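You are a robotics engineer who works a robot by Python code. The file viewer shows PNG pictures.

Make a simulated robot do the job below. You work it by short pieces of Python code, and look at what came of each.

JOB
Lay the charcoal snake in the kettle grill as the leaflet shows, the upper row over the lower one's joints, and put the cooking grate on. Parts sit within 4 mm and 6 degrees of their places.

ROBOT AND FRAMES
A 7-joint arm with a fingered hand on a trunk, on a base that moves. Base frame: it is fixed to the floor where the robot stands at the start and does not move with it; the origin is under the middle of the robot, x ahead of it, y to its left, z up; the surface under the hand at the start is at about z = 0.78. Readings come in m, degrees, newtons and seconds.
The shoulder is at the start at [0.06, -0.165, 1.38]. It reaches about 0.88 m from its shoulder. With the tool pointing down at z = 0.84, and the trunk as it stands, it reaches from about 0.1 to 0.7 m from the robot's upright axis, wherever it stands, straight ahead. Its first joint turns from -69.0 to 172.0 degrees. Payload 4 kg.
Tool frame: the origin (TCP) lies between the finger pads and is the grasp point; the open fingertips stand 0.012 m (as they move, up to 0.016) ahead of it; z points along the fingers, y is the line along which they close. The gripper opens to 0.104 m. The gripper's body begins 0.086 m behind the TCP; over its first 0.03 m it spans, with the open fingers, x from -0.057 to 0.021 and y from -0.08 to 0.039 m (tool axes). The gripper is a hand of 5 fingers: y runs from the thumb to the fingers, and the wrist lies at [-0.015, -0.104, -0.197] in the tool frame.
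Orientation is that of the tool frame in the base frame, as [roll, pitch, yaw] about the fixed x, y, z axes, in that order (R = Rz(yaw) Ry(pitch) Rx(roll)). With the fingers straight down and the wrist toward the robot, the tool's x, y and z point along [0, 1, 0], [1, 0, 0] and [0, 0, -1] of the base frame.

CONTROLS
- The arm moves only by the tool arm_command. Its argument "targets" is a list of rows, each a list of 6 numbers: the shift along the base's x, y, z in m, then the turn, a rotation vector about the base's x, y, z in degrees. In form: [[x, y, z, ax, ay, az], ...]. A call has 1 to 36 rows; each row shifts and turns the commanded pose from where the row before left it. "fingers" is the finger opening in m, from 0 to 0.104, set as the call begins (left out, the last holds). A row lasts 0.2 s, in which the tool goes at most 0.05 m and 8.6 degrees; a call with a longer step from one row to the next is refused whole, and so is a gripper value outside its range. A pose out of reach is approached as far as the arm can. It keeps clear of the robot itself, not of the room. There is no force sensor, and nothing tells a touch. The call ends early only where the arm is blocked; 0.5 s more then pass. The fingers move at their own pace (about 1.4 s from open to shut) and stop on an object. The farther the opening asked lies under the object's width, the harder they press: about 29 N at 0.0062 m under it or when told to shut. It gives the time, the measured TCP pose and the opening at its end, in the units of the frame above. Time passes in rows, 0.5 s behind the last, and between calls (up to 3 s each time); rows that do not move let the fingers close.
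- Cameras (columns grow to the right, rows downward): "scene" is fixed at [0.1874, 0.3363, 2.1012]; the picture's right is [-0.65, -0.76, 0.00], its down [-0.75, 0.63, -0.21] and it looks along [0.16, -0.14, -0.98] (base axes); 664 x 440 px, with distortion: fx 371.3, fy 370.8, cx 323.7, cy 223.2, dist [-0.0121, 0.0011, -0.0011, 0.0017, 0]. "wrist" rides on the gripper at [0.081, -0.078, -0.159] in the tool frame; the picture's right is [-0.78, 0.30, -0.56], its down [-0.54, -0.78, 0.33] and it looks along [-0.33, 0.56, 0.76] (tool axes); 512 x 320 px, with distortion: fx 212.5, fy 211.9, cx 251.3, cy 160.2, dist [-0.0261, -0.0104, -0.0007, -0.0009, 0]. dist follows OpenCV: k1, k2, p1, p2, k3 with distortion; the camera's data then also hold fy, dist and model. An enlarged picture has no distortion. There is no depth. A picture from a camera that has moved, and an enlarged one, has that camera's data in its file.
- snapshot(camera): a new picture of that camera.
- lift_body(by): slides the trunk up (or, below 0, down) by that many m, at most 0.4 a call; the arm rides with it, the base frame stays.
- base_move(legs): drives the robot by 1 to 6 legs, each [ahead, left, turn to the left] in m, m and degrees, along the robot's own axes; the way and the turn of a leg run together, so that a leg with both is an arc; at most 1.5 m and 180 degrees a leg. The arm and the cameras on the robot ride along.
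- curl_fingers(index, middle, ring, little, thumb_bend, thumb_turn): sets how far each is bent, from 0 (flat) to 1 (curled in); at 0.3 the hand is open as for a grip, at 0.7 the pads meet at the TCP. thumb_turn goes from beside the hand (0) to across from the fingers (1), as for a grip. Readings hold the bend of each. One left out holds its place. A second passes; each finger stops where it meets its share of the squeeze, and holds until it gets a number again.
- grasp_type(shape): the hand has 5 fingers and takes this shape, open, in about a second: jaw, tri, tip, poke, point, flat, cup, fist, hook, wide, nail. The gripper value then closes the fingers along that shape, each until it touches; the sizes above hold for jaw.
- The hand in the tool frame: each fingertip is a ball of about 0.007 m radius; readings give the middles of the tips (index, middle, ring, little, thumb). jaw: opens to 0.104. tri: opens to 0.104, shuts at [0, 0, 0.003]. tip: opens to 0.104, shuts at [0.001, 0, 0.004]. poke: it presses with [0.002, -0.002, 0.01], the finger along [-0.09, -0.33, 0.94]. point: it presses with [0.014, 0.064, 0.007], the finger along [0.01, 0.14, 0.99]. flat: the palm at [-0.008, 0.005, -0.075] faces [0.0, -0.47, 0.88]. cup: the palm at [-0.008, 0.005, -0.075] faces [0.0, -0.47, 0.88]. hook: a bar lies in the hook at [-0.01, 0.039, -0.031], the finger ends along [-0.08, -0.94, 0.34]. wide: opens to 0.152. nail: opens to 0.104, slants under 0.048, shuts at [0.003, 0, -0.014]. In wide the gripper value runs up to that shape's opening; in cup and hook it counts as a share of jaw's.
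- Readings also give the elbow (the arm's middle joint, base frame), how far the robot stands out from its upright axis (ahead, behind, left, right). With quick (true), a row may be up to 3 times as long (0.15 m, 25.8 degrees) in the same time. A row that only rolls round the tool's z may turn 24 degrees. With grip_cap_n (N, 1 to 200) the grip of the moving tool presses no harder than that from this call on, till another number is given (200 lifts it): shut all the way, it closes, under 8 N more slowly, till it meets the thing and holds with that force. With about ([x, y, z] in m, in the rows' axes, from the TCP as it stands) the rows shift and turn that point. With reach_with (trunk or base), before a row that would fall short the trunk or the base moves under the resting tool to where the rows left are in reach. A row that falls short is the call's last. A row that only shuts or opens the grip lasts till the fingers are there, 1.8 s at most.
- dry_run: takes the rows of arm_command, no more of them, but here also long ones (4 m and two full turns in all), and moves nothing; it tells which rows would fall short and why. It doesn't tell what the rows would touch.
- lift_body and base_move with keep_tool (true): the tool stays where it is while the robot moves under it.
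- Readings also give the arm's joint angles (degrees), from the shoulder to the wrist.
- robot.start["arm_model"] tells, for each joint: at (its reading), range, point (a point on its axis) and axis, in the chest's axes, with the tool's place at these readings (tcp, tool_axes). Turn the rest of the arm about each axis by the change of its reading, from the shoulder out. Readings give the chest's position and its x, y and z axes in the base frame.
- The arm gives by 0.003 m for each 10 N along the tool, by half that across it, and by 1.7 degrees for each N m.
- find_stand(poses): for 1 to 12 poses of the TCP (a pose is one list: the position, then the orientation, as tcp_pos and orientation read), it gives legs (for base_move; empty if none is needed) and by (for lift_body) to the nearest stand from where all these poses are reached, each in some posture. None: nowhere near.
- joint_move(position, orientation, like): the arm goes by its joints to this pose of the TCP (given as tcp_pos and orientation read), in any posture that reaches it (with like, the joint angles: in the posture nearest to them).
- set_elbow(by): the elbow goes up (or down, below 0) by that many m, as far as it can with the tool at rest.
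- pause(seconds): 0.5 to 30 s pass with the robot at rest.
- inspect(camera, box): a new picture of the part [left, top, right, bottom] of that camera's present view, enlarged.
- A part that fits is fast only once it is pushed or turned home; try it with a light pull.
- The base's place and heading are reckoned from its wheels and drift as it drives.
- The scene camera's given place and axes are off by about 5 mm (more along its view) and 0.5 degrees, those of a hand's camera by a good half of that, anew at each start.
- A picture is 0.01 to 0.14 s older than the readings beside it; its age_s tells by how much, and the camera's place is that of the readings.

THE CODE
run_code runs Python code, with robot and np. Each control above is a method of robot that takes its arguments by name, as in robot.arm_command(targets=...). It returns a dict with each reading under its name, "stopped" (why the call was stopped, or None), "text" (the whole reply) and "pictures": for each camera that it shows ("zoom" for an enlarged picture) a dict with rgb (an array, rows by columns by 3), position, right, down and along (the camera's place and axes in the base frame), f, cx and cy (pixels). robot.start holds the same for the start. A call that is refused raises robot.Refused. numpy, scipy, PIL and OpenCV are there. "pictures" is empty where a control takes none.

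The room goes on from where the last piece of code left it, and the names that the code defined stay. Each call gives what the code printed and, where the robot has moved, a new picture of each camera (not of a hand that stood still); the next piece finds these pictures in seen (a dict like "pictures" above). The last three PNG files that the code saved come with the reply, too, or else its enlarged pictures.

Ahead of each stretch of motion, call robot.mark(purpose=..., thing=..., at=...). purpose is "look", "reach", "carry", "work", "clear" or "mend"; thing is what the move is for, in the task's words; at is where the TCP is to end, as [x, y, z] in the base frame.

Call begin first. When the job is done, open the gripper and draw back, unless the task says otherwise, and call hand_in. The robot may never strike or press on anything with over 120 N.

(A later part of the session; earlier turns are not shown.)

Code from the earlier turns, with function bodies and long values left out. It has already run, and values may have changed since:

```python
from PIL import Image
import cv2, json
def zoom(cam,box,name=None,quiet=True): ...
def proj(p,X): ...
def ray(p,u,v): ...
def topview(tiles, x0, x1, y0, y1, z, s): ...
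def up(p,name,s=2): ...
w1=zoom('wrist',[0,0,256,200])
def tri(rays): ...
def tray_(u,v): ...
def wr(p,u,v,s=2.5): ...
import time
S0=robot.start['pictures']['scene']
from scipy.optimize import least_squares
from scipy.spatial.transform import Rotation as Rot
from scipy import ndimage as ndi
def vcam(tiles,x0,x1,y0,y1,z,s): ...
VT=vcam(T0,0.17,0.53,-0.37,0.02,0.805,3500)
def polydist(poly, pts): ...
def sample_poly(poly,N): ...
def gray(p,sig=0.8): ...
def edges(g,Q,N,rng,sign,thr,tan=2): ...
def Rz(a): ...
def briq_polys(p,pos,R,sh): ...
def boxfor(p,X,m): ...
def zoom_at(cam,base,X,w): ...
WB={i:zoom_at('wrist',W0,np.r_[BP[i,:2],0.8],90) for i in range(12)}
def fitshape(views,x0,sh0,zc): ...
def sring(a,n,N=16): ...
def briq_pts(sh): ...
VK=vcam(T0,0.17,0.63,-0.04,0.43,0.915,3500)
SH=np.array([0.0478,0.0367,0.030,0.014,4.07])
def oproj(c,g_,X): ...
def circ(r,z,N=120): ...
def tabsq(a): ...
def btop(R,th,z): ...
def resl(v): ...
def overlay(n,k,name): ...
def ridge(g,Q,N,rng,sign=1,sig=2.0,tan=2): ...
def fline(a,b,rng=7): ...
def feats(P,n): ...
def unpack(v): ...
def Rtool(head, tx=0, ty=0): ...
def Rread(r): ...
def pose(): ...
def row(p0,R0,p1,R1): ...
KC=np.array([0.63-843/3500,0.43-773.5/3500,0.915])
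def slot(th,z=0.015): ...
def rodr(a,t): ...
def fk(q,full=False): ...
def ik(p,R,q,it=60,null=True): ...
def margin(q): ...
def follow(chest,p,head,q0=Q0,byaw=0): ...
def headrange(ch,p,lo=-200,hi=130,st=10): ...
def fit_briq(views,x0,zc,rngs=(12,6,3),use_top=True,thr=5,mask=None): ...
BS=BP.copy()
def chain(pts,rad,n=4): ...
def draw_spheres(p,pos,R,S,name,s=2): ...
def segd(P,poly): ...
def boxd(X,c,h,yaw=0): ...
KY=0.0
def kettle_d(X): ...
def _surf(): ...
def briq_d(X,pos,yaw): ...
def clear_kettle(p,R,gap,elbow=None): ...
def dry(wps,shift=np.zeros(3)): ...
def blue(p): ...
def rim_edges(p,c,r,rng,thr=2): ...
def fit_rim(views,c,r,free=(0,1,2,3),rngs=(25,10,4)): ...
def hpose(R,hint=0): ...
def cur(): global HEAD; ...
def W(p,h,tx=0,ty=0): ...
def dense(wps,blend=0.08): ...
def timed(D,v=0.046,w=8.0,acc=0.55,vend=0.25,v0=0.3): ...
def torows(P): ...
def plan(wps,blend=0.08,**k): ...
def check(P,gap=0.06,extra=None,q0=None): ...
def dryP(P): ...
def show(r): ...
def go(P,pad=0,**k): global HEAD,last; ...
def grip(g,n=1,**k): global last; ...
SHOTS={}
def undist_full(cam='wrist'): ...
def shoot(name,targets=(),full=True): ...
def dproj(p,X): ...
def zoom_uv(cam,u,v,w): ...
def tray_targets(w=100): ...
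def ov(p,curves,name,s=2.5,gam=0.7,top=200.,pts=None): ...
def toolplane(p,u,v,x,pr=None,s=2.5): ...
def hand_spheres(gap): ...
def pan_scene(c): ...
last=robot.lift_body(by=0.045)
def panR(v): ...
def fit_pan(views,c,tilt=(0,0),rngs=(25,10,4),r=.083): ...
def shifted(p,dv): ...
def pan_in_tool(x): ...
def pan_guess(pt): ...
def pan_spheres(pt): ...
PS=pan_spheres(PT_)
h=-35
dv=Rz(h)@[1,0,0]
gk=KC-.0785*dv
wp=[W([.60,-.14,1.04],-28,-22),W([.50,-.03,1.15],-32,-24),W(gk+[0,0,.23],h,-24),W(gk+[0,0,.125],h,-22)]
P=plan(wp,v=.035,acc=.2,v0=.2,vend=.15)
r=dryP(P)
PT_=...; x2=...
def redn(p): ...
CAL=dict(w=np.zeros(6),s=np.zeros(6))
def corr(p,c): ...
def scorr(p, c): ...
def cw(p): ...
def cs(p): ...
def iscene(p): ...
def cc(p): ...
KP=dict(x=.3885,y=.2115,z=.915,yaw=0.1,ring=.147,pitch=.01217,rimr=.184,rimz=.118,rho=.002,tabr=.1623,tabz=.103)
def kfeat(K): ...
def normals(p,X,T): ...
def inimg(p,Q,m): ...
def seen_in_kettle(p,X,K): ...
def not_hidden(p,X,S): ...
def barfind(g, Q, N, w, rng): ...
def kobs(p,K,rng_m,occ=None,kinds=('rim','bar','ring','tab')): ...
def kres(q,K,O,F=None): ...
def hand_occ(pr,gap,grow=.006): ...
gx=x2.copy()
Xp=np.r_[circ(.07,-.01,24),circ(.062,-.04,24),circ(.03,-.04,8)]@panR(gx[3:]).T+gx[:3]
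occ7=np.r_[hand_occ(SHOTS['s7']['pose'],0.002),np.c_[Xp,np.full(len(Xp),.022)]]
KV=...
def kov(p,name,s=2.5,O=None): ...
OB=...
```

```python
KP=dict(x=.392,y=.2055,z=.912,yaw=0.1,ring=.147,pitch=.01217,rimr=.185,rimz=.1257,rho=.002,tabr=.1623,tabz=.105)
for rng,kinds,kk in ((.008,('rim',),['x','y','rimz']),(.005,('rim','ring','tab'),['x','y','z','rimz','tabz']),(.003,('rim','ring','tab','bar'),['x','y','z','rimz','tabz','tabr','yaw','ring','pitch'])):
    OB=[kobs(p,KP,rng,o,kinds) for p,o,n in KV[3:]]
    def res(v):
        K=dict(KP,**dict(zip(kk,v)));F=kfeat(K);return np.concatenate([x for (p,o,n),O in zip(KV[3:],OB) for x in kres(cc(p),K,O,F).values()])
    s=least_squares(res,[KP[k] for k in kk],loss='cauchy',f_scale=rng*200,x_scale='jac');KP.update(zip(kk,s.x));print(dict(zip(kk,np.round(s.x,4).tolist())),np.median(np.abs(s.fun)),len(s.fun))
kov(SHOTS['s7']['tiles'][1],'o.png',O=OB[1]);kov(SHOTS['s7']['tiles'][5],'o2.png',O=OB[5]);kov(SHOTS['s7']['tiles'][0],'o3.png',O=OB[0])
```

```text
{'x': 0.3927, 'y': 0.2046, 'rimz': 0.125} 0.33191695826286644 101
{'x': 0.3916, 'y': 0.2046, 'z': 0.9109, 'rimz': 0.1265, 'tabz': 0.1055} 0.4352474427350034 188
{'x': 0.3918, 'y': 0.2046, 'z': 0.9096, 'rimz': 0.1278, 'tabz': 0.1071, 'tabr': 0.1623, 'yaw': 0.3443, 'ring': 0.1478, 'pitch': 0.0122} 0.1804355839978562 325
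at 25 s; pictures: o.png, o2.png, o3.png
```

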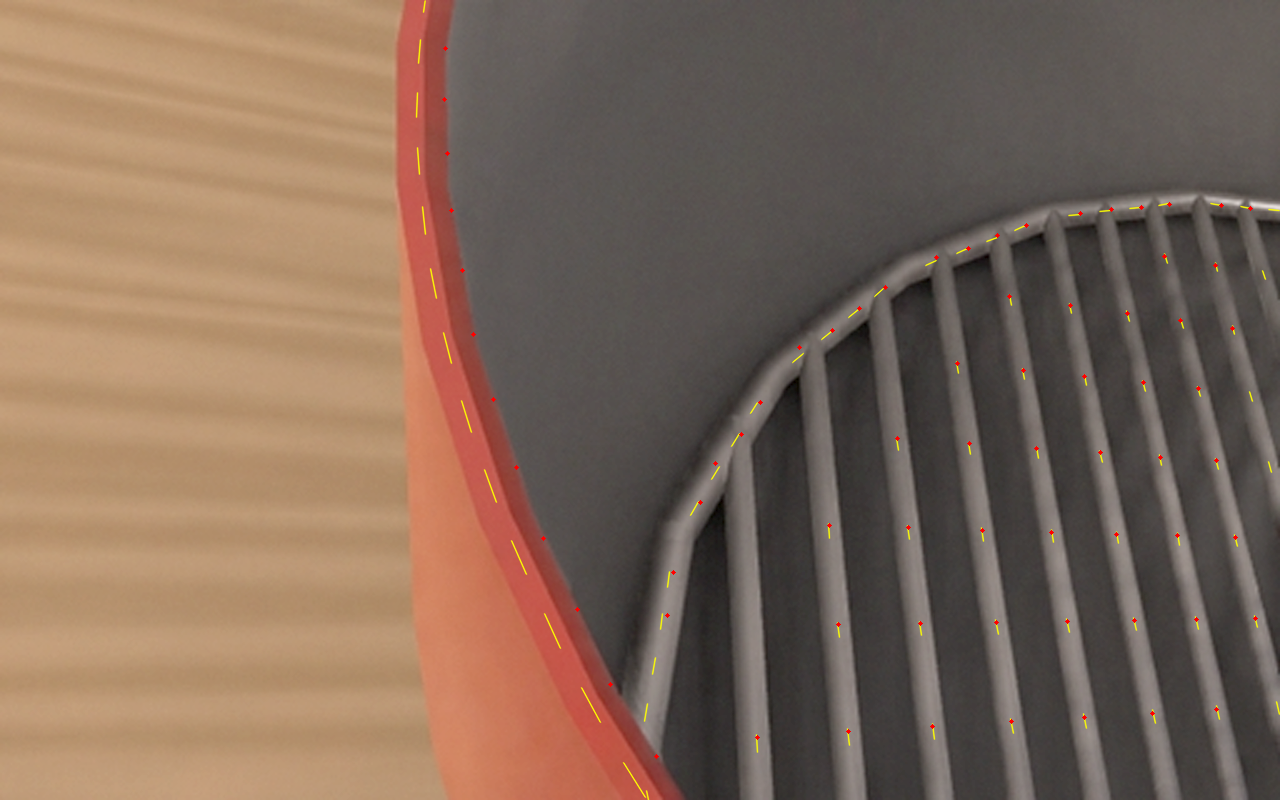

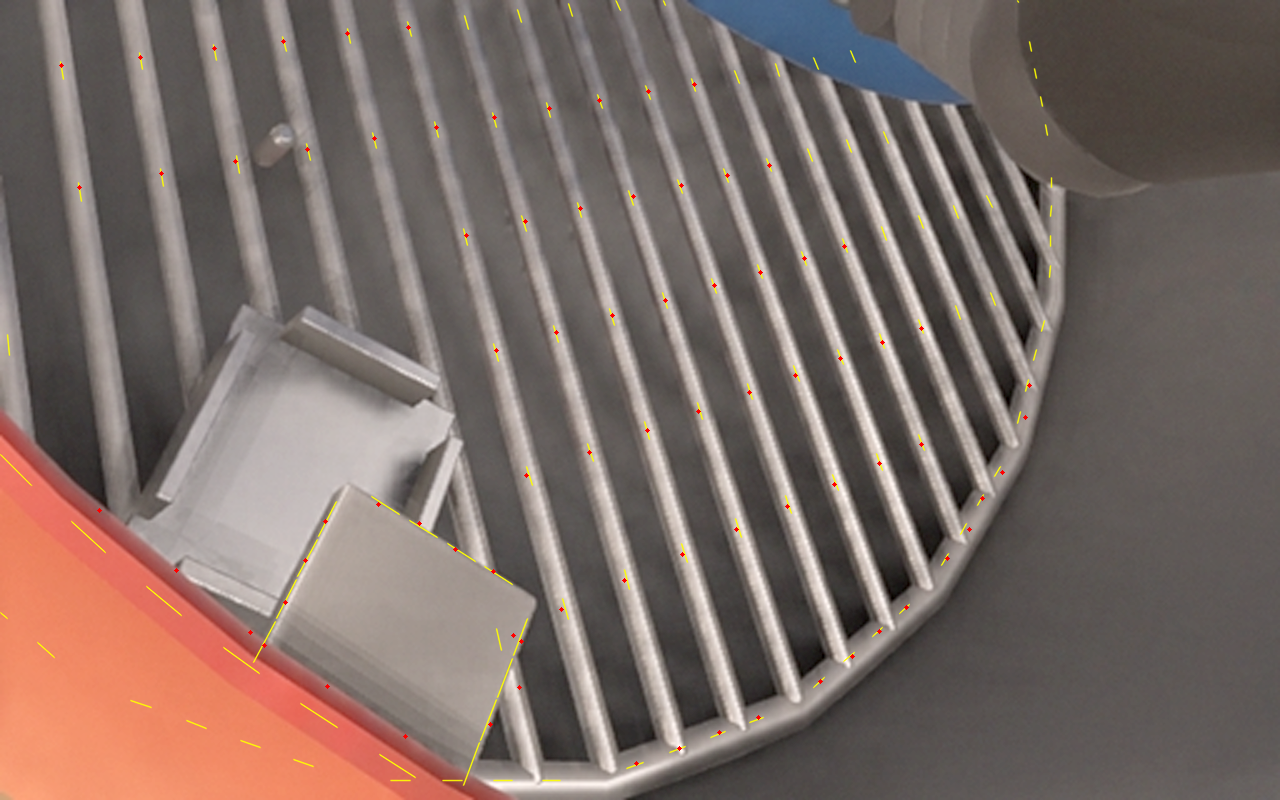

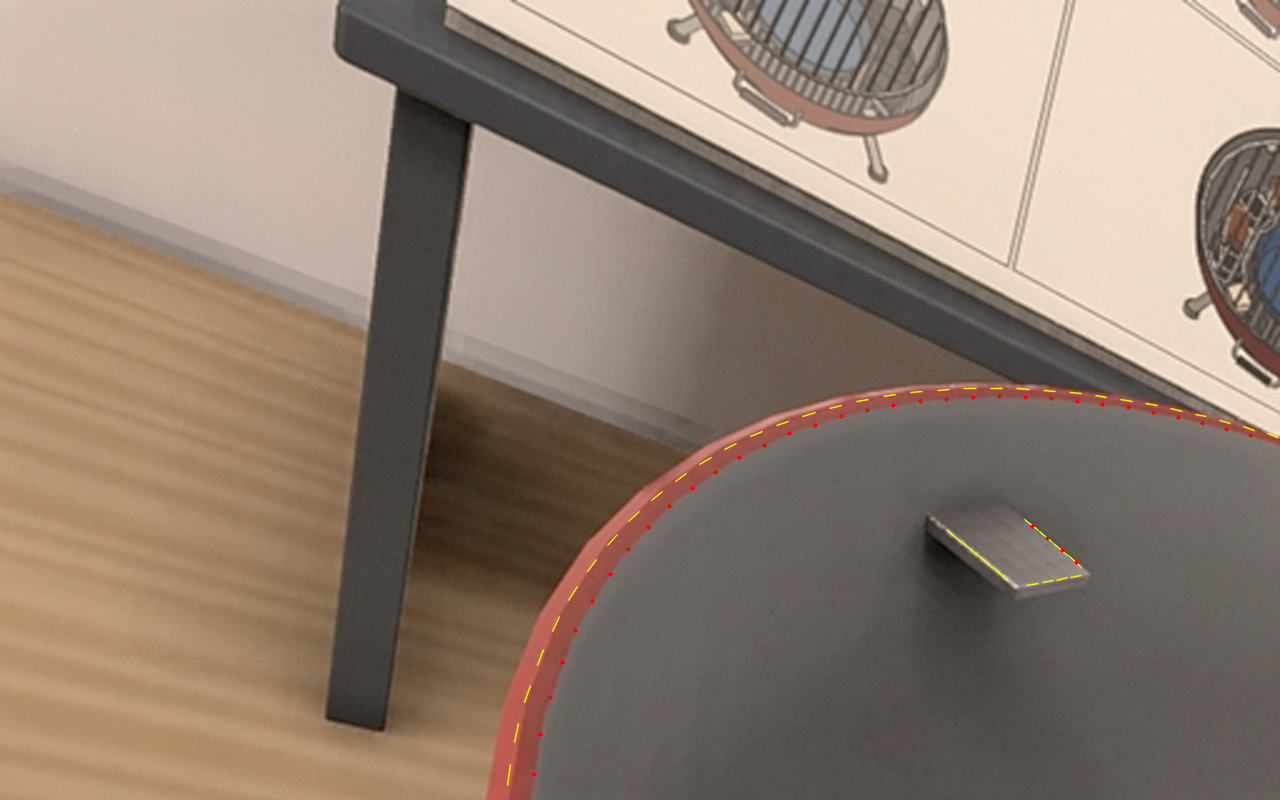

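```python
from scipy.sparse import lil_matrix
def bobs(p,pos,R,rng_m=.0015,occ=None,thr=4):
    q=p if p.get('_done') else cc(p);dep=(pos-q['position'])@q['along'];sc=q['f']/dep;rng=max(2.5,rng_m*sc)
    sil,top=briq_polys(q,pos,R,SH)
    Q,N=sample_poly(sil,100);e1,ok1,_=edges(gray(q),Q,N,rng,1,thr)
    Q2,N2=sample_poly(top,60);e2,ok2,_=edges(gray(q),Q2,N2,min(rng,max(2.5,.001*sc)),-1,0.9)
    if occ is not None:
        for QQ,ok in ((Q,ok1),(Q2,ok2)):
            X=np.array([q['position']+ray(q,*u)*np.linalg.norm(pos-q['position']) for u in QQ]);ok&=not_hidden(q,X,occ)
    return e1[ok1],e2[ok2],sc
def bres(q,pos,R,O):
    sil,top=briq_polys(q,pos,R,SH);return np.r_[polydist(sil,O[0]),polydist(top,O[1])]/O[2]*1e3
def pshift(q,c,cen):
    # small error of the pose reading: shift and turn (base axes) about the TCP
    R=Rot.from_rotvec(c[3:],degrees=True).as_matrix();o=dict(q);o['position']=cen+R@(q['position']-cen)+c[:3]
    for k in ('right','down','along'): o[k]=R@q[k]
    return o
ZB=0.797;BW=BS.copy()
KOBS=[];BOBS=[];CEN={'w0':np.array(robot.start['tcp_pos'])};SIG={'w0':(.0015,.15)}
for n in ('s1','s7'): CEN[n]=SHOTS[n]['pose'][0]
K_s=dict(KP,x=.3891,y=.209,z=.915,rimz=.129,tabz=.1083,yaw=.1,rimr=.1852)
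KOBS.append((VK,'scene',kobs(VK,K_s,.002)))
for p,o,n in KV[3:]: KOBS.append((p,n,kobs(p,KP,.002,o)))
for p,n in ((w1,'w0'),(SHOTS['s1']['z']['tab-45'],'s1')):
    K1=dict(KP,x=.389,y=.209,z=.912)
    for rng,kinds in ((.007,('rim','ring','tab')),(.003,('rim','ring','tab','bar'))):
        O=kobs(p,K1,rng,None,kinds)
        s=least_squares(lambda v:np.r_[np.concatenate(list(kres(cc(p),dict(K1,x=v[0],y=v[1],z=v[2]),O).values())),(v-[.389,.209,.912])*100],[K1['x'],K1['y'],K1['z']],loss='cauchy',f_scale=rng*200,x_scale=1e-3)
        K1.update(x=s.x[0],y=s.x[1],z=s.x[2])
    print(n,s.x,np.median(np.abs(s.fun)),len(s.fun));KOBS.append((p,n,kobs(p,K1,.002)))
def add_b(p,n,i,x0,zc=None):
    zc=zc or ZB;q=cc(p);x,m,k=fit_briq([q],x0,zc,(20,10,5,3) if not iscene(p) else (6,3))
    O=bobs(p,np.r_[x[:2],zc],Rz(x[2]))
    if m<0.8 and len(O[0])>50: BOBS.append((p,n,i,O));return x
for i in (1,2,5,6,7,9,10,12): add_b(VT,'scene',i,BS[i])
for i in (0,1,2,4,5,6,7,9): add_b(WB[i],'w0',i,BS[i]+[0,.004,0])
for i in (0,1,2,4,5,6,7): add_b(SHOTS['s1']['z']['b',i],'s1',i,BS[i]+[0,.004,0])
print(len(BOBS))
PSH={}
def bundle(verbose=True):
    global ZB
    kk=['x','y','z','yaw','ring','pitch','rimr','rimz','tabr','tabz'];ns=list(CEN);bi=sorted({b[2] for b in BOBS})
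    v0=np.r_[CAL['w'],CAL['s'],[KP[k] for k in kk],ZB,np.concatenate([PSH.get(n,np.zeros(6)) for n in ns]),BW[bi].ravel()]
    o1=23;o2=o1+6*len(ns)
    def blocks(v):
        K=dict(KP,**dict(zip(kk,v[12:22])));F=kfeat(K);out=[]
        def cam(p,n):
            if n=='scene': return scorr(p,v[6:12]),list(range(6,12))
            j=o1+6*ns.index(n);return pshift(corr(p,v[:6]),v[j:j+6],CEN[n]),list(range(6))+list(range(j,j+6))
        for p,n,O in KOBS:
            if not O: continue
            q,c=cam(p,n);r=np.concatenate(list(kres(q,K,O,F).values()))/.3;out.append((np.sign(r)*np.sqrt(np.log1p(r*r))*.35,c+list(range(12,22))))
        for p,n,i,O in BOBS:
            q,c=cam(p,n);j=o2+3*bi.index(i);r=bres(q,np.r_[v[j:j+2],v[22]],Rz(v[j+2]),O)/.3;out.append((np.sign(r)*np.sqrt(np.log1p(r*r))*.2,c+[22,j,j+1,j+2]))
        out.append((v[:6]/[.002,.002,.002,.25,.25,.25],list(range(6))));out.append((v[6:12]/[.005,.005,.01,.5,.5,.5],list(range(6,12))))
        for k,n in enumerate(ns):
            a,b=SIG.get(n,(.0007,.08));j=o1+6*k;out.append((v[j:j+6]/[a,a,a,b,b,b],list(range(j,j+6))))
        return out
    B=blocks(v0);S=lil_matrix((sum(len(b[0]) for b in B),len(v0)));i=0
    for r,c in B: S[i:i+len(r),c]=1;i+=len(r)
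    sc=np.r_[[1e-3]*3,[.1]*3,[1e-3]*3,[.1]*3,[1e-3]*3,.1,1e-3,1e-4,[1e-3]*5,([1e-3]*3+[.1]*3)*len(ns),[1e-3,1e-3,1]*len(bi)]
    from scipy.optimize._numdiff import approx_derivative,group_columns
    f=lambda u:np.concatenate([b[0] for b in blocks(v0+u*sc)]);S=S.tocsr();G=group_columns(S)
    s=least_squares(f,np.zeros(len(v0)),jac=lambda u:approx_derivative(f,u,method='2-point',abs_step=1e-3,sparsity=(S,G)).toarray(),max_nfev=25,ftol=1e-4)
    v=v0+s.x*sc;sd=np.sqrt(np.diag(np.linalg.inv(s.jac.T@s.jac)))*sc
    CAL['w']=v[:6];CAL['s']=v[6:12];KP.update(zip(kk,v[12:22]));ZB=v[22]
    for k,n in enumerate(ns): PSH[n]=v[o1+6*k:o1+6*k+6]
    BW[bi]=v[o2:].reshape(-1,3)
    print('cost',s.cost,'w',v[:6],sd[:6],'\ns',v[6:12],sd[6:12],'\nK',dict(zip(kk,np.round(v[12:22],4).tolist())),sd[12:16],'ZB',ZB,sd[22])
    if verbose:
        for n in ns: print(n,np.round(PSH[n]*[1e3,1e3,1e3,1,1,1],2))
t=time.time();bundle();print(time.time()-t)
```

```text
w0 [0.3856 0.2074 0.9193] 0.48355406049366256 104
s1 [0.3893 0.2112 0.9099] 0.07500108993615151 28
23
cost 66.61767798800301 w [ 0.0013  0.0008 -0.0022  0.0793  0.261  -0.0674] [0.0015 0.0016 0.0016 0.1177 0.0918 0.1103] 
s [-0.0002 -0.0055 -0.0085  0.0961  0.0009  0.1773] [0.002  0.0021 0.0025 0.0541 0.0804 0.1469] 
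K {'x': 0.3882, 'y': 0.2069, 'z': 0.9153, 'yaw': 0.2876, 'ring': 0.1462, 'pitch': 0.0121, 'rimr': 0.1841, 'rimz': 0.1263, 'tabr': 0.1612, 'tabz': 0.1051} [0.0013 0.0015 0.0019 0.151 ] ZB 0.7967284039150335 0.0019353440677667476
w0 [ 0.22 -0.51 -1.56 -0.04  0.06 -0.05]
s1 [ 0.15 -0.76 -0.44 -0.02  0.   -0.02]
s7 [-0.07  1.14  0.85 -0.02 -0.03  0.04]
7.778619766235352
at 25 s; pictures: none, as the robot has not moved
```

```python
def setK():
    global KC,KY
    KC=np.array([KP['x'],KP['y'],KP['z']]);KY=KP['yaw']
setK();RS=.1175*KP['ring']/.1475;print(KC,RS)
PROF=np.array([(0.0,-.08),(0.09,-.06),(0.13,-.03),(0.151,0),(0.175,.057),(0.184,.1263)])
pz=zoom_at('wrist',SHOTS['s7']['base'],x2[:3],170);z=zoom_at('scene',S0,x2[:3],90)
qw=pshift(cc(pz),PSH['s7'],CEN['s7'])
x3,m,n=fit_pan([qw,cc(z)],x2[:3],x2[3:],rngs=(12,6,4),r=.0825);print(x3,m,n)
ov(qw,[circ(.0825,0)@panR(x3[3:]).T+x3[:3],circ(.0715,-.049)@panR(x3[3:]).T+x3[:3]],'o.png',2.5)
PT_=pan_in_tool(x3);p0,R0=pose()
tp=panR(x3[3:]).T@(p0-x3[:3]);print('TCP in pan frame',tp,np.hypot(*tp[:2]),np.degrees(np.arctan2(-tp[1],-tp[0])))
def pan_at(x):
    R=Rtool(*x[3:]);n=R@PT_[1];return x[:3]+R@PT_[0],n
h=-35;L=-18
c,n=pan_at(W([0,0,0],h,L));dd=np.r_[n[:2],0];dd/=np.linalg.norm(dd);tilt=np.degrees(np.arccos(n[2]));axis=np.cross([0,0,1],dd)
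Rt=Rot.from_rotvec(axis*tilt,degrees=True).as_matrix()
low=c+Rt@(dd*.0715+[0,0,-.049]);print('dir',dd,tilt,'low rel TCP',low)
piv=KC+dd*.0705
arc=[W(piv+Rot.from_rotvec(-axis*tilt*t,degrees=True).apply(-low),h,L+(-4-L)*t) for t in np.linspace(0,1,6)]
print(np.array(arc))
Pa=plan([arc[0]+[0,0,.004,0,0,0]],v=.015,w=3);Pb=timed(dense([Pa[-1]]+arc[1:],.01),v=.011,w=3)
print(check(Pa,.002,pan_spheres(PT_)),dryP(Pa),check(Pb,.002),dryP(np.vstack([Pa,Pb[1:]])))
```

```text
[0.3882 0.2069 0.9153] 0.11645574095427881
[ 0.3879  0.2061  1.037   8.5499 12.4595] 0.5357507507814567 173
TCP in pan frame [-0.0619  0.0468 -0.0195] 0.07764849456310106 -37.086549225730494
dir [ 0.8205 -0.5717  0.    ] 19.510248658432424 low rel TCP [ 0.1055 -0.0772 -0.0776]
[[  0.3405   0.2437   0.9929 -35.     -18.       0.    ]
 [  0.3365   0.2466   0.9838 -35.     -15.2      0.    ]
 [  0.3329   0.249    0.9744 -35.     -12.4      0.    ]
 [  0.3299   0.2512   0.9647 -35.      -9.6      0.    ]
 [  0.3274   0.2529   0.9548 -35.      -6.8      0.    ]
 [  0.3254   0.2542   0.9448 -35.      -4.       0.    ]]
(np.float64(0.0349), 57, 5) ok (np.float64(0.0115), 57, 7) ok
at 25 s; pictures: scene, wrist, o.png
```

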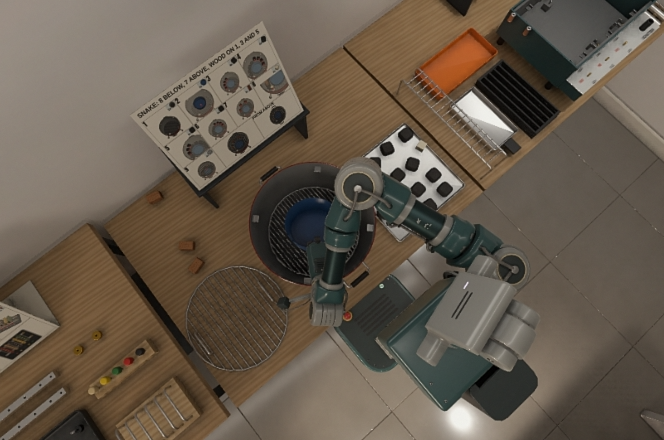

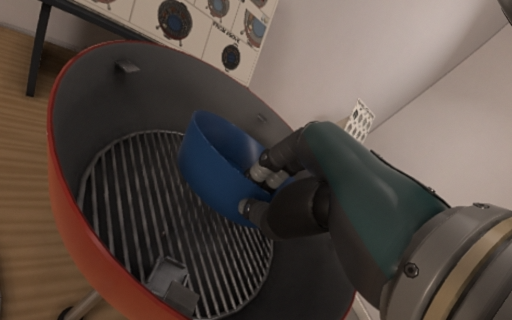

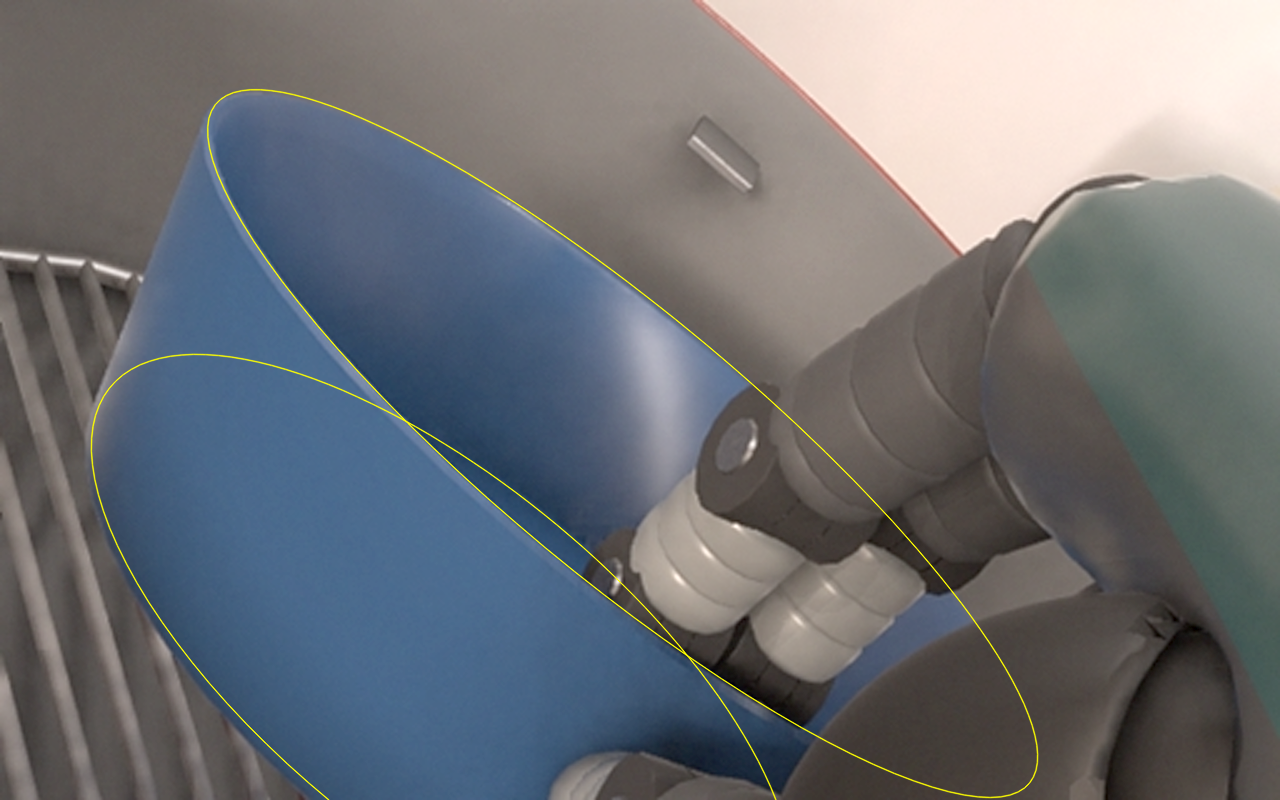

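```python
arc2=[a+np.r_[0,0,.005*t,0,0,0]-np.r_[dd*.001*t,0,0,0] for a,t in zip(arc,np.linspace(0,1,6))]
arc2[-1][2]+=.002
P=plan(arc2,blend=.008,v=.011,w=3,vend=.3);print(len(P),check(P,.002),dryP(P))
go(P,pad=2)
d=shoot('s8',[('pan',KC+[0,0,.03],260)]);pz=d['z']['pan']
d['tiles']=[zoom_uv('wrist',u,v,170) for u in (85,215) for v in (53,160,267)]
z=zoom_at('scene',S0,KC,110)
x3,m,n=fit_pan([cc(pz),cc(z)],KC+[0,0,.05],(0,0),rngs=(20,12,6,4),r=.0825);print(x3-np.r_[KC,0,0],m,n)
ov(cc(pz),[circ(.0825,0)@panR(x3[3:]).T+x3[:3],circ(.073,-.049)@panR(x3[3:]).T+x3[:3]],'o.png',2.5)
ov(cc(z),[circ(.0825,.049)+KC],'o2.png',2)
```

```text
12 (np.float64(0.0177), 57, 11) ok
t 27.3 pose [  0.3245   0.253    0.953  -35.1     -3.9      0.3   ] gap 0.0 q [83.8, -1.7, -113.6, 113.6, -123.5, 108.6, -25.6] stopped None
   err [-0.1 -1.8  1.2 -0.1  0.1  0.3] 13 rows
[-0.0034  0.0021  0.0556  0.1529  3.5351] 0.6039165833291804 188
at 27 s; pictures: scene, wrist, o.png, o2.png
```

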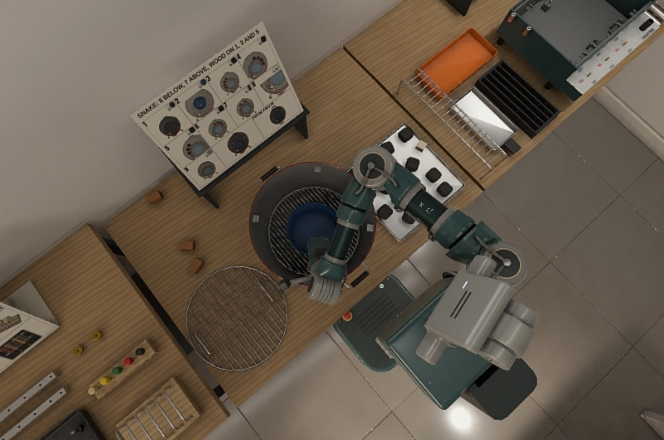

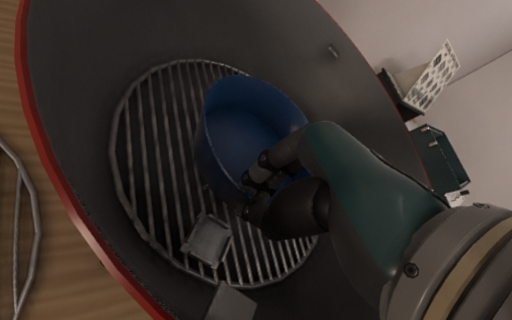

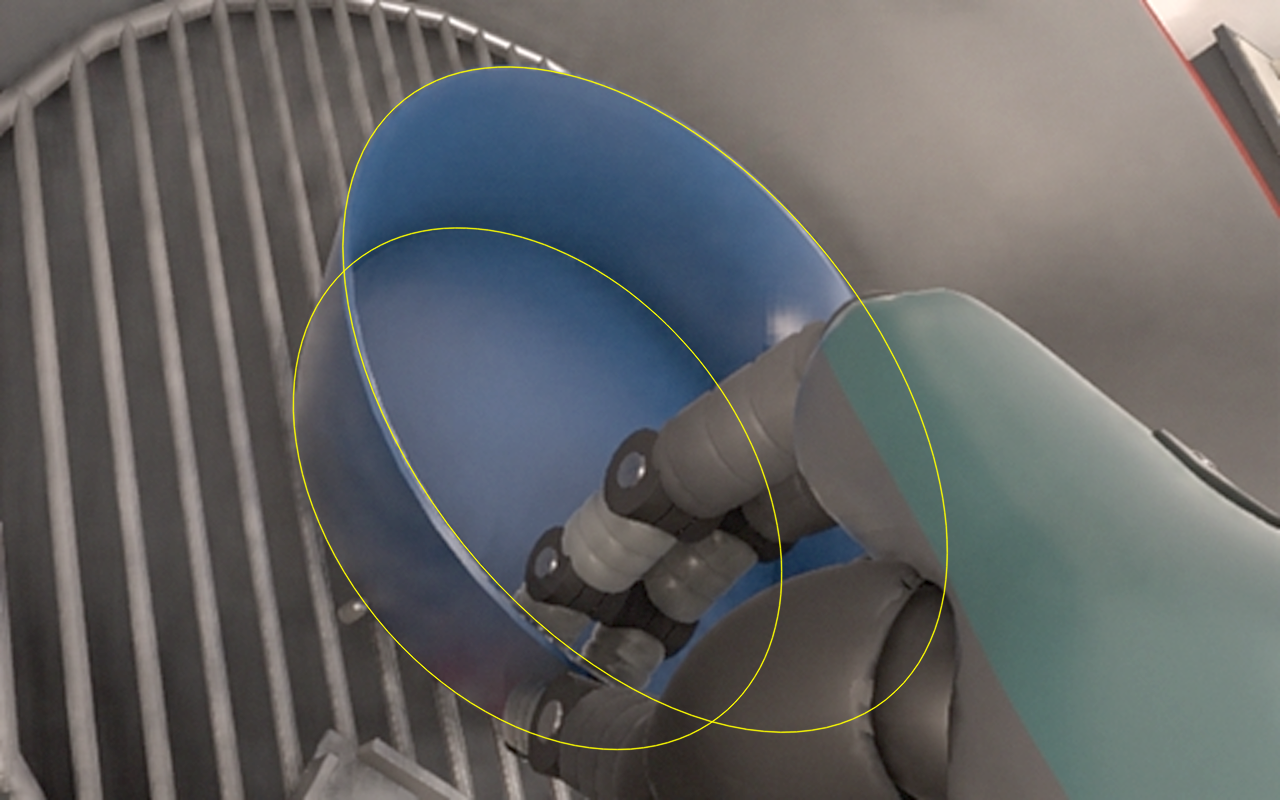

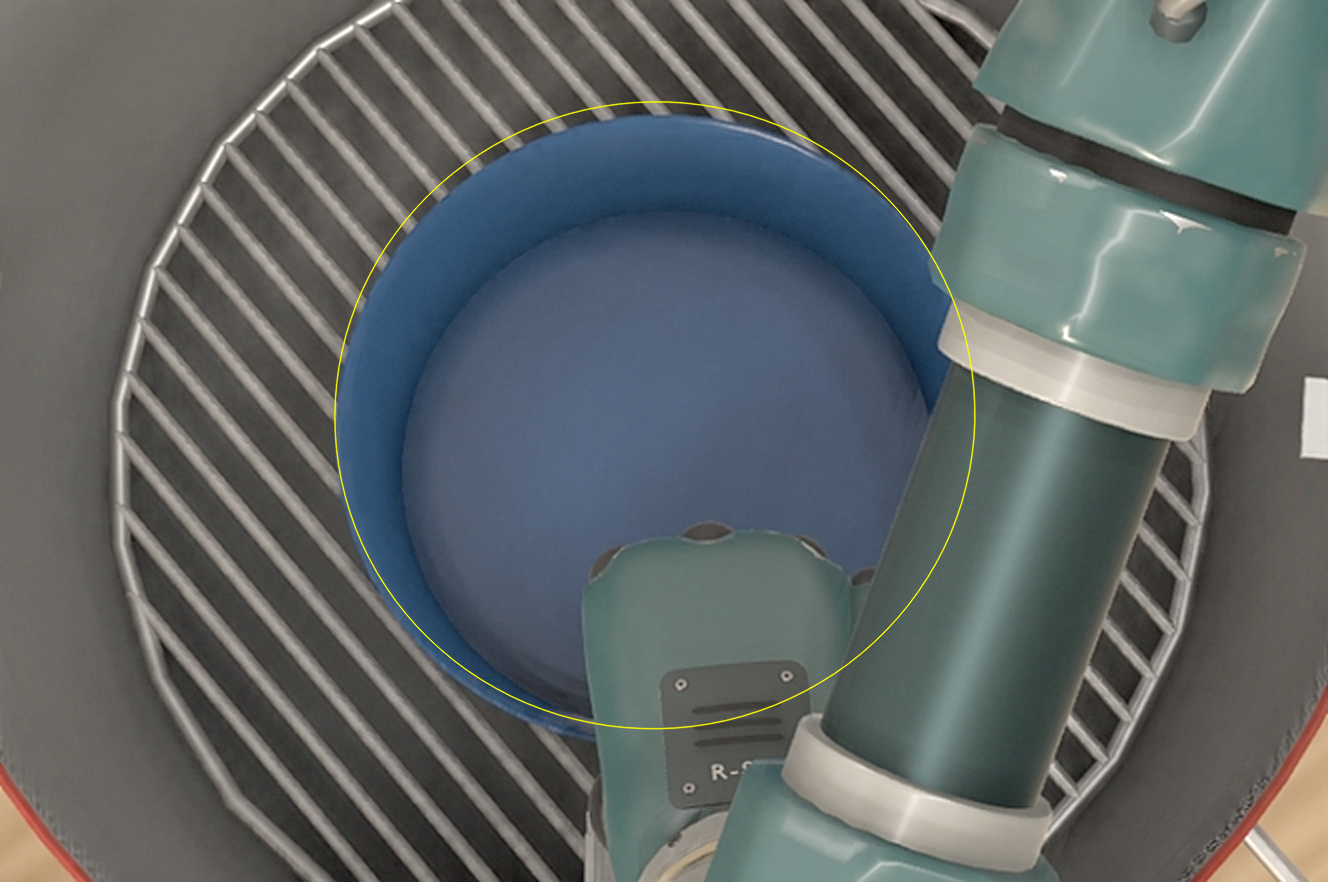

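```python
def kfit_view(views,occ,K0=None,steps=((.005,('rim','ring','tab')),(.003,('rim','ring','tab','bar')))):
    K1=dict(K0 or KP);v0=np.array([K1['x'],K1['y'],K1['z']])
    for rng,kinds in steps:
        OB=[kobs(p,K1,rng,occ,kinds) for p in views];qs=[cc(p) for p in views]
        def res(v):
            K=dict(K1,x=v[0],y=v[1],z=v[2]);F=kfeat(K)
            return np.r_[np.concatenate([x for q,O in zip(qs,OB) for x in kres(q,K,O,F).values()]),(v-v0)*100]
        s=least_squares(res,[K1['x'],K1['y'],K1['z']],loss='cauchy',f_scale=rng*150,x_scale=1e-3);K1.update(x=s.x[0],y=s.x[1],z=s.x[2])
    return K1,np.round((s.x-v0)*1e3,1),round(np.median(np.abs(s.fun)),2),len(s.fun)
def pan_occ(c,R=np.eye(3)):
    X=np.r_[circ(.073,-.008,40),circ(.068,-.025,40),circ(.065,-.04,40),circ(.045,-.02,20),circ(.02,-.02,8)]@R.T+c;return np.c_[X,np.full(len(X),.014)]
def add_k(n,views,occ):
    K1,dv,m,k=kfit_view(views,occ);print(n,'kettle offset mm',dv,m,k);CEN[n]=SHOTS[n]['pose'][0]
    for p in views: KOBS.append((p,n,kobs(p,K1,.002,occ)))
add_k('s8',SHOTS['s8']['tiles'],np.r_[hand_occ(pose(),.002),pan_occ(x3[:3],panR(x3[3:]))])
bundle();setK()
def fit_pan2(views,x0,r=.0825,rb=.0705,hb=.047,occ=None,freer=False,flat=False):
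    x=np.r_[x0,r,rb,hb]
    for rng in (10,5,3):
        E=[]
        for p in views:
            R=panR(x[3:5]);X=circ(x[5],0,150)@R.T+x[:3];Q,N=normals(p,X,np.roll(X,1,0)-np.roll(X,-1,0));N*=np.sign(((Q-Q.mean(0))*N).sum(1))[:,None]
            e,ok,v=edges(blue(p),Q,N,rng,1,2)
            if occ is not None: ok&=not_hidden(p,X,occ)
            X=circ(x[6],-x[7],150)@R.T+x[:3];Q2,N2=normals(p,X,np.roll(X,1,0)-np.roll(X,-1,0));N2*=np.sign(((Q2-Q2.mean(0))*N2).sum(1))[:,None]
            e2,ok2,v=edges(gray(p),Q2,N2,rng,-1,.7);ok2&=polydist(Q,Q2)<-rng-2
            if occ is not None: ok2&=not_hidden(p,X,occ)
            E.append((e[ok],e2[ok2]))
        def res(y):
            R=panR(y[3:5]);o=[]
            for p,(e,e2) in zip(views,E): o+=[polydist(proj(p,circ(y[5],0)@R.T+y[:3]),e),polydist(proj(p,circ(y[6],-y[7])@R.T+y[:3]),e2)]
            return np.concatenate(o)
        fr=[0,1,2]+([] if flat else [3,4])+([5,6,7] if freer else [])
        def rr(v):
            y=x.copy();y[fr]=v;return res(y)
        s=least_squares(rr,x[fr],loss='cauchy',f_scale=rng/8,x_scale=np.array([1e-3]*3+[1,1]+[1e-3]*3)[fr]);x[fr]=s.x
    return x,np.median(np.abs(s.fun)),len(s.fun)
qw=pshift(cc(pz),PSH['s8'],CEN['s8'])
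x4,m,n=fit_pan2([qw,cc(z)],x3,occ=hand_occ(pose(),.002),freer=True);print(x4-np.r_[KC,0,0,0,0,0],m,n)
R=panR(x4[3:5]);print('bottom centre',x4[:3]+R@[0,0,-.049]-KC)
ov(cc(z),[circ(x4[5],0)@R.T+x4[:3],circ(x4[6],-x4[7])@R.T+x4[:3]],'o2.png',2)
ov(qw,[circ(x4[5],0)@R.T+x4[:3],circ(x4[6],-x4[7])@R.T+x4[:3]],'o.png',2.5)
```

```text
s8 kettle offset mm [ 0.8 -0.9  0.5] 0.09 147
cost 71.75536168694711 w [ 0.0009  0.0014 -0.0014  0.0432  0.3032 -0.0556] [0.0015 0.0015 0.0015 0.1091 0.0838 0.1028] 
s [ 0.0001 -0.0062 -0.0098  0.0938  0.0078  0.1438] [0.002  0.002  0.0023 0.0539 0.0814 0.137 ] 
K {'x': 0.3882, 'y': 0.2061, 'z': 0.9146, 'yaw': 0.2547, 'ring': 0.1462, 'pitch': 0.0121, 'rimr': 0.184, 'rimz': 0.1262, 'tabr': 0.1611, 'tabz': 0.105} [0.0012 0.0014 0.0017 0.1407] ZB 0.795914611436418 0.0017542356731761767
w0 [ 0.23 -0.64 -1.47 -0.01  0.05 -0.05]
s1 [ 0.2  -0.82 -0.41 -0.02 -0.   -0.02]
s7 [ 0.17  0.81  1.04 -0.01 -0.02  0.04]
s8 [-0.29  0.43 -0.24 -0.02  0.01 -0.01]
[-0.0048  0.0017  0.052   0.724   1.5956  0.0838  0.0708  0.0473] 0.20238502567131356 306
bottom centre [-0.0062  0.0023  0.003 ]
at 27 s; pictures: o2.png, o.png
```

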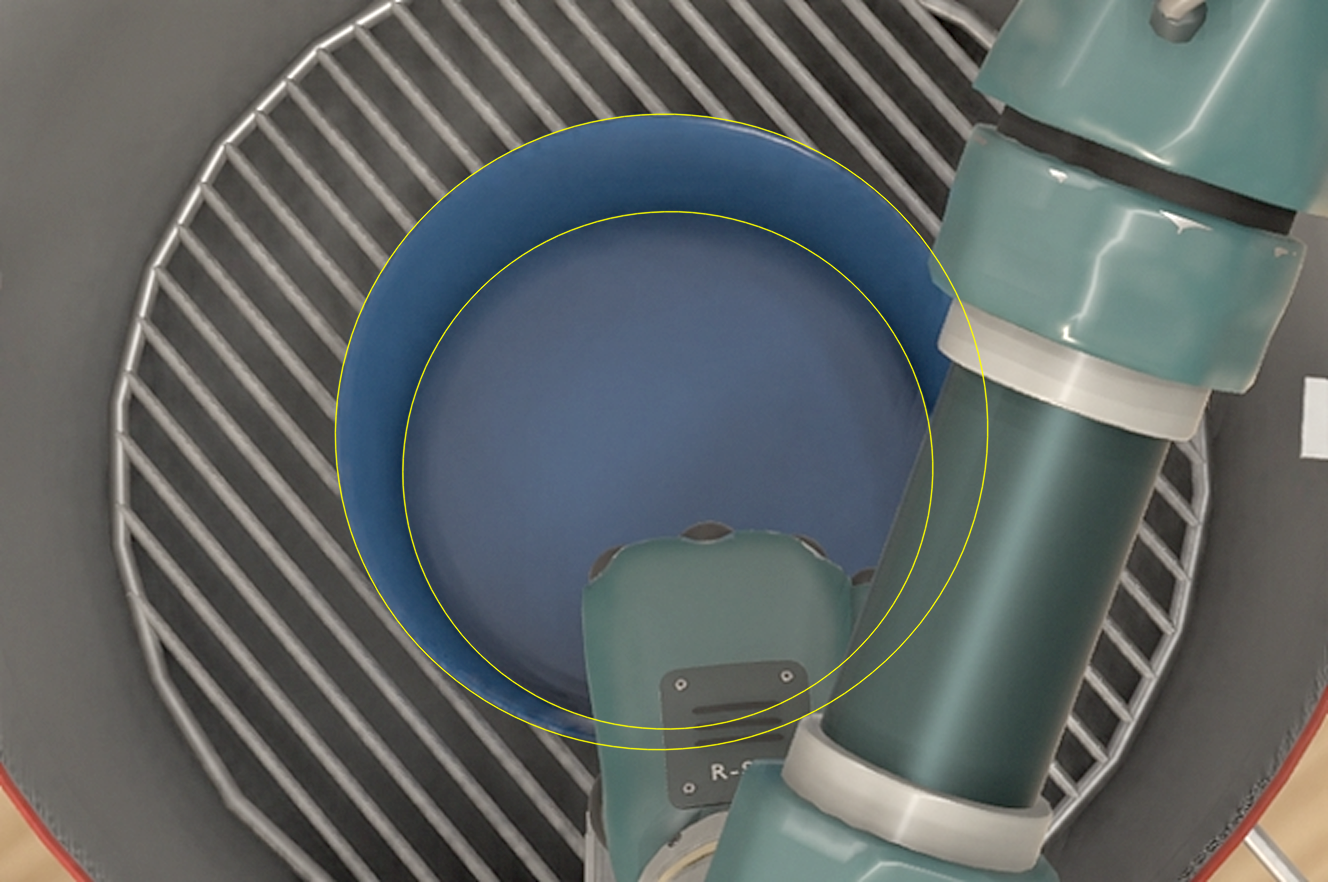

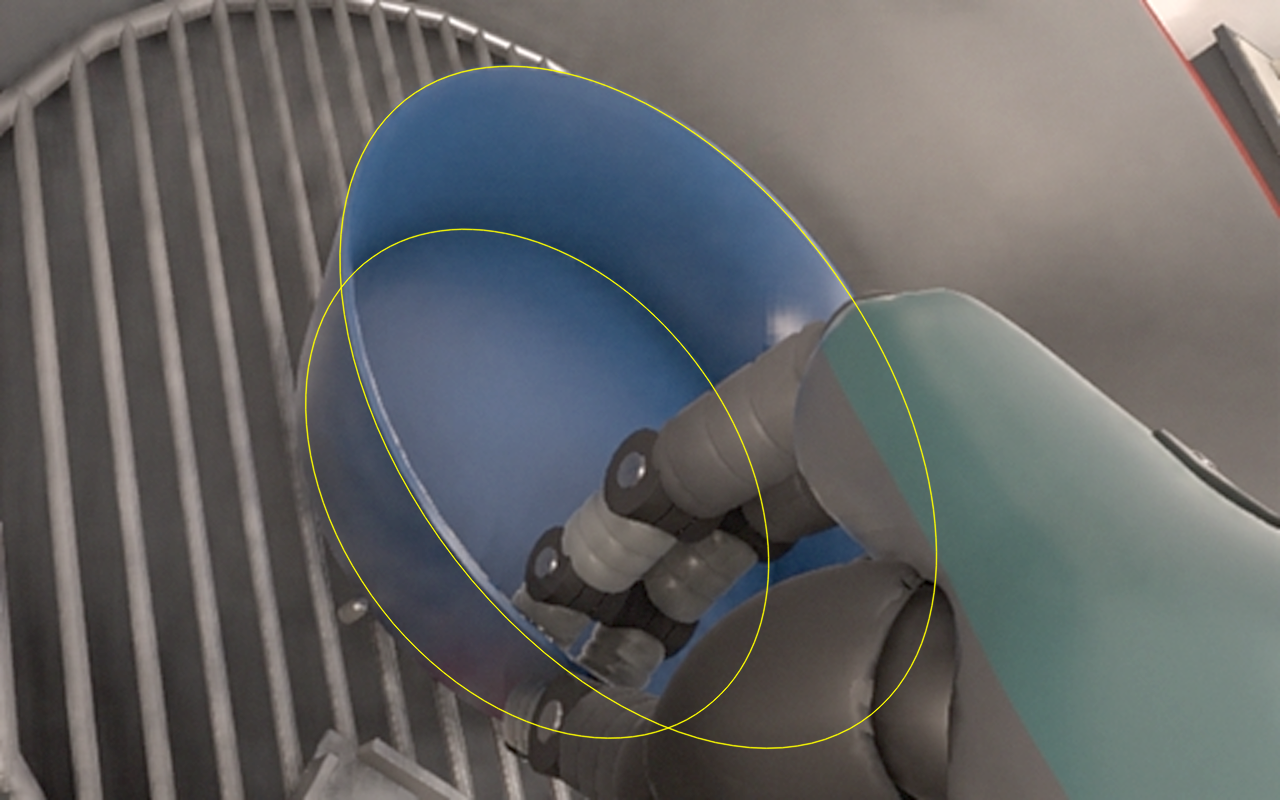

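```python
c=cur();tgt=c+[.0058,-.0022,-.005,0,0,0]
P=plan([c+[.0058,-.0022,-.002,0,0,0],tgt],blend=.002,v=.005);go(P,pad=1)
d=shoot('s9',[('pan',KC+[0,0,.03],260)]);pz=d['z']['pan'];z=zoom_at('scene',S0,KC,110)
x4,m,n=fit_pan2([cc(pz),cc(z)],np.r_[KC+[0,0,.05],0,0],r=.0832,rb=.0706,occ=hand_occ(pose(),.002));print(x4-np.r_[KC,0,0,0,0,0],m,n)
R=panR(x4[3:5]);print('bottom centre',x4[:3]+R@[0,0,-.049]-KC)
x5,m,n=fit_pan2([cc(z)],np.r_[KC+[0,0,.05],0,0],r=.0832,rb=.0706,occ=hand_occ(pose(),.002),flat=True);print('scene only',x5-np.r_[KC,0,0,0,0,0],m,n)
ov(cc(z),[circ(.0832,.05)+KC,circ(.0706,.003)+KC],'o2.png',2)
ov(cc(pz),[circ(.0832,.05)+KC,circ(.0706,.003)+KC],'o.png',2.5)
```

```text
t 28.8 pose [  0.331    0.2513   0.9481 -35.2     -3.9      0.    ] gap 0.0 q [83.7, -1.4, -114.1, 112.4, -123.9, 107.5, -26.7] stopped None
   err [ 0.7  0.5  0.1 -0.1  0.  -0.3] 5 rows
[ 0.0015  0.0023  0.0518 -0.0144  0.1915  0.0832  0.0706  0.047 ] 0.27689671039152586 315
bottom centre [0.0014 0.0023 0.0028]
scene only [0.0006 0.0025 0.0548 0.     0.     0.0832 0.0706 0.047 ] 0.27127600995683565 198
at 29 s; pictures: scene, wrist, o2.png, o.png
```

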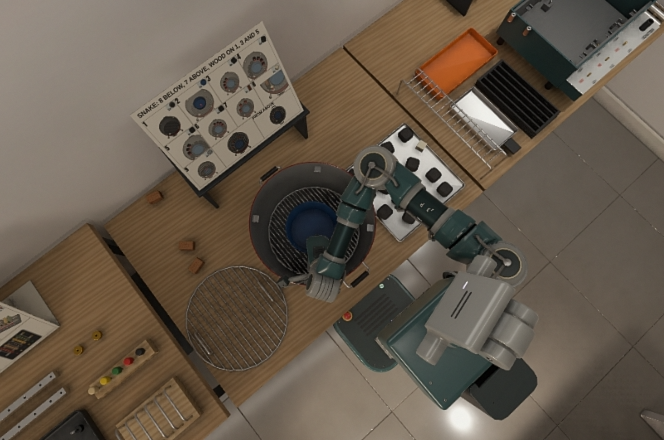

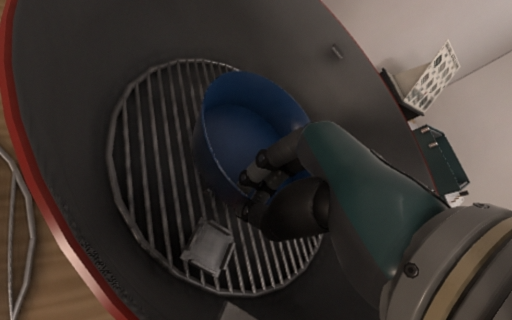

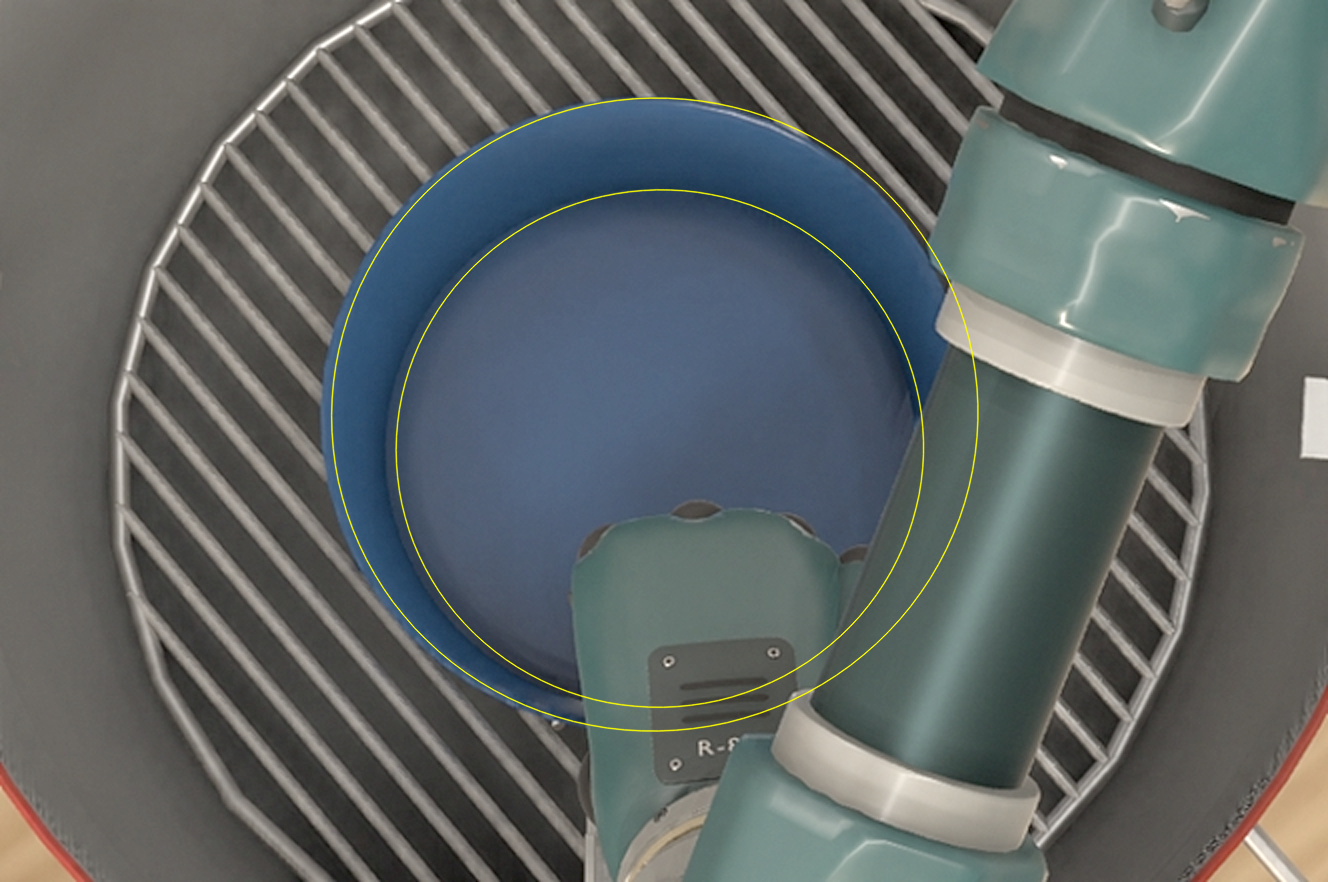

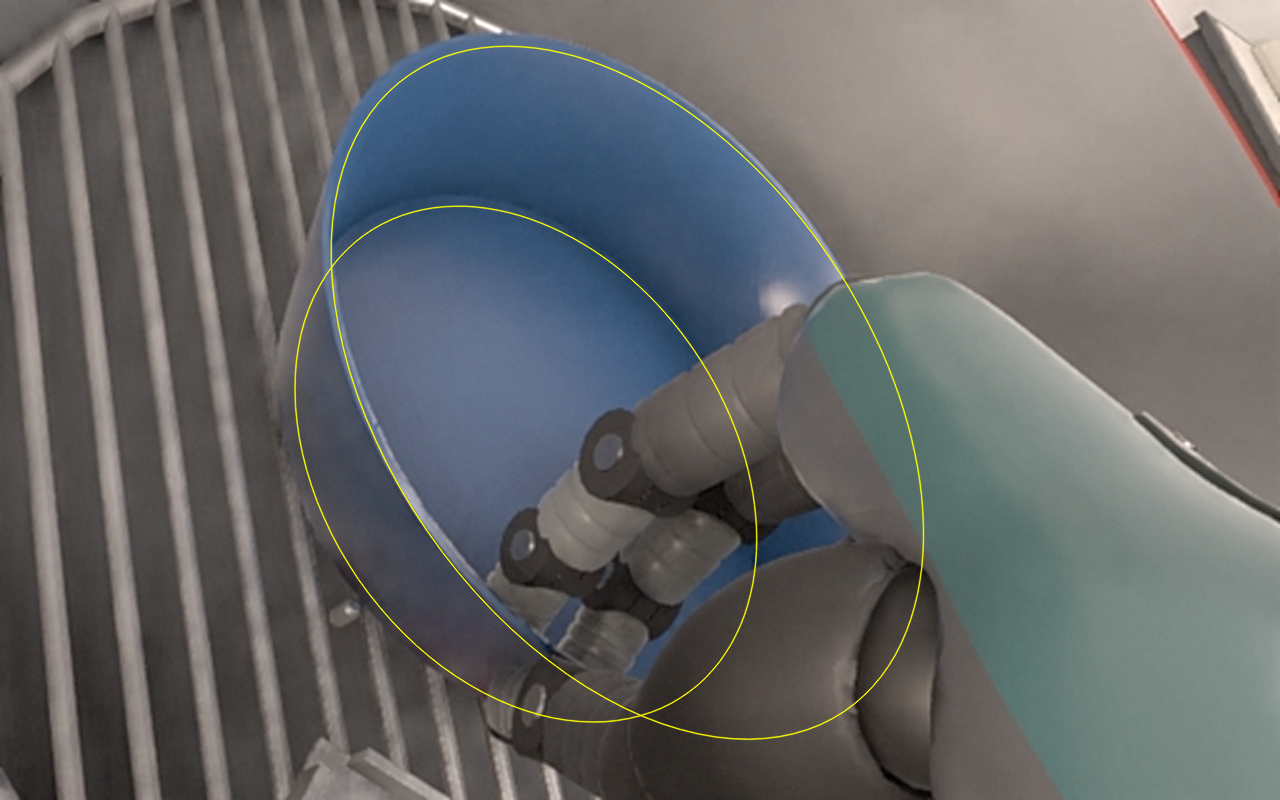

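```python
c=cur();tgt=c+[-.0007,-.0012,-.0006,-1.3,0,0]
go(np.array([c,tgt]),pad=1)
d=shoot('s9',[('pan',KC+[0,0,.03],260)]);pz=d['z']['pan'];z=zoom_at('scene',S0,KC,110)
x4,m,n=fit_pan2([cc(pz),cc(z)],np.r_[KC+[0,0,.05],0,0],r=.0832,rb=.0706,occ=hand_occ(pose(),.002));print(x4-np.r_[KC,0,0,0,0,0],m,n)
R=panR(x4[3:5]);print('bottom centre',x4[:3]+R@[0,0,-.049]-KC)
ov(cc(z),[circ(.0832,.051)+KC,circ(.0706,.004)+KC],'o2.png',2)
```

```text
t 29.7 pose [  0.3305   0.2504   0.9482 -36.2     -4.       0.    ] gap 0.0 q [83.5, -1.4, -114.0, 112.3, -123.5, 108.1, -25.8] stopped None
   err [ 0.2  0.3  0.7  0.3 -0.1 -0. ] 2 rows
[ 0.0005 -0.0003  0.0516  0.2366  0.5479  0.0832  0.0706  0.047 ] 0.4095530337344826 285
bottom centre [ 0.     -0.0001  0.0026]
at 30 s; pictures: scene, wrist, o2.png
```

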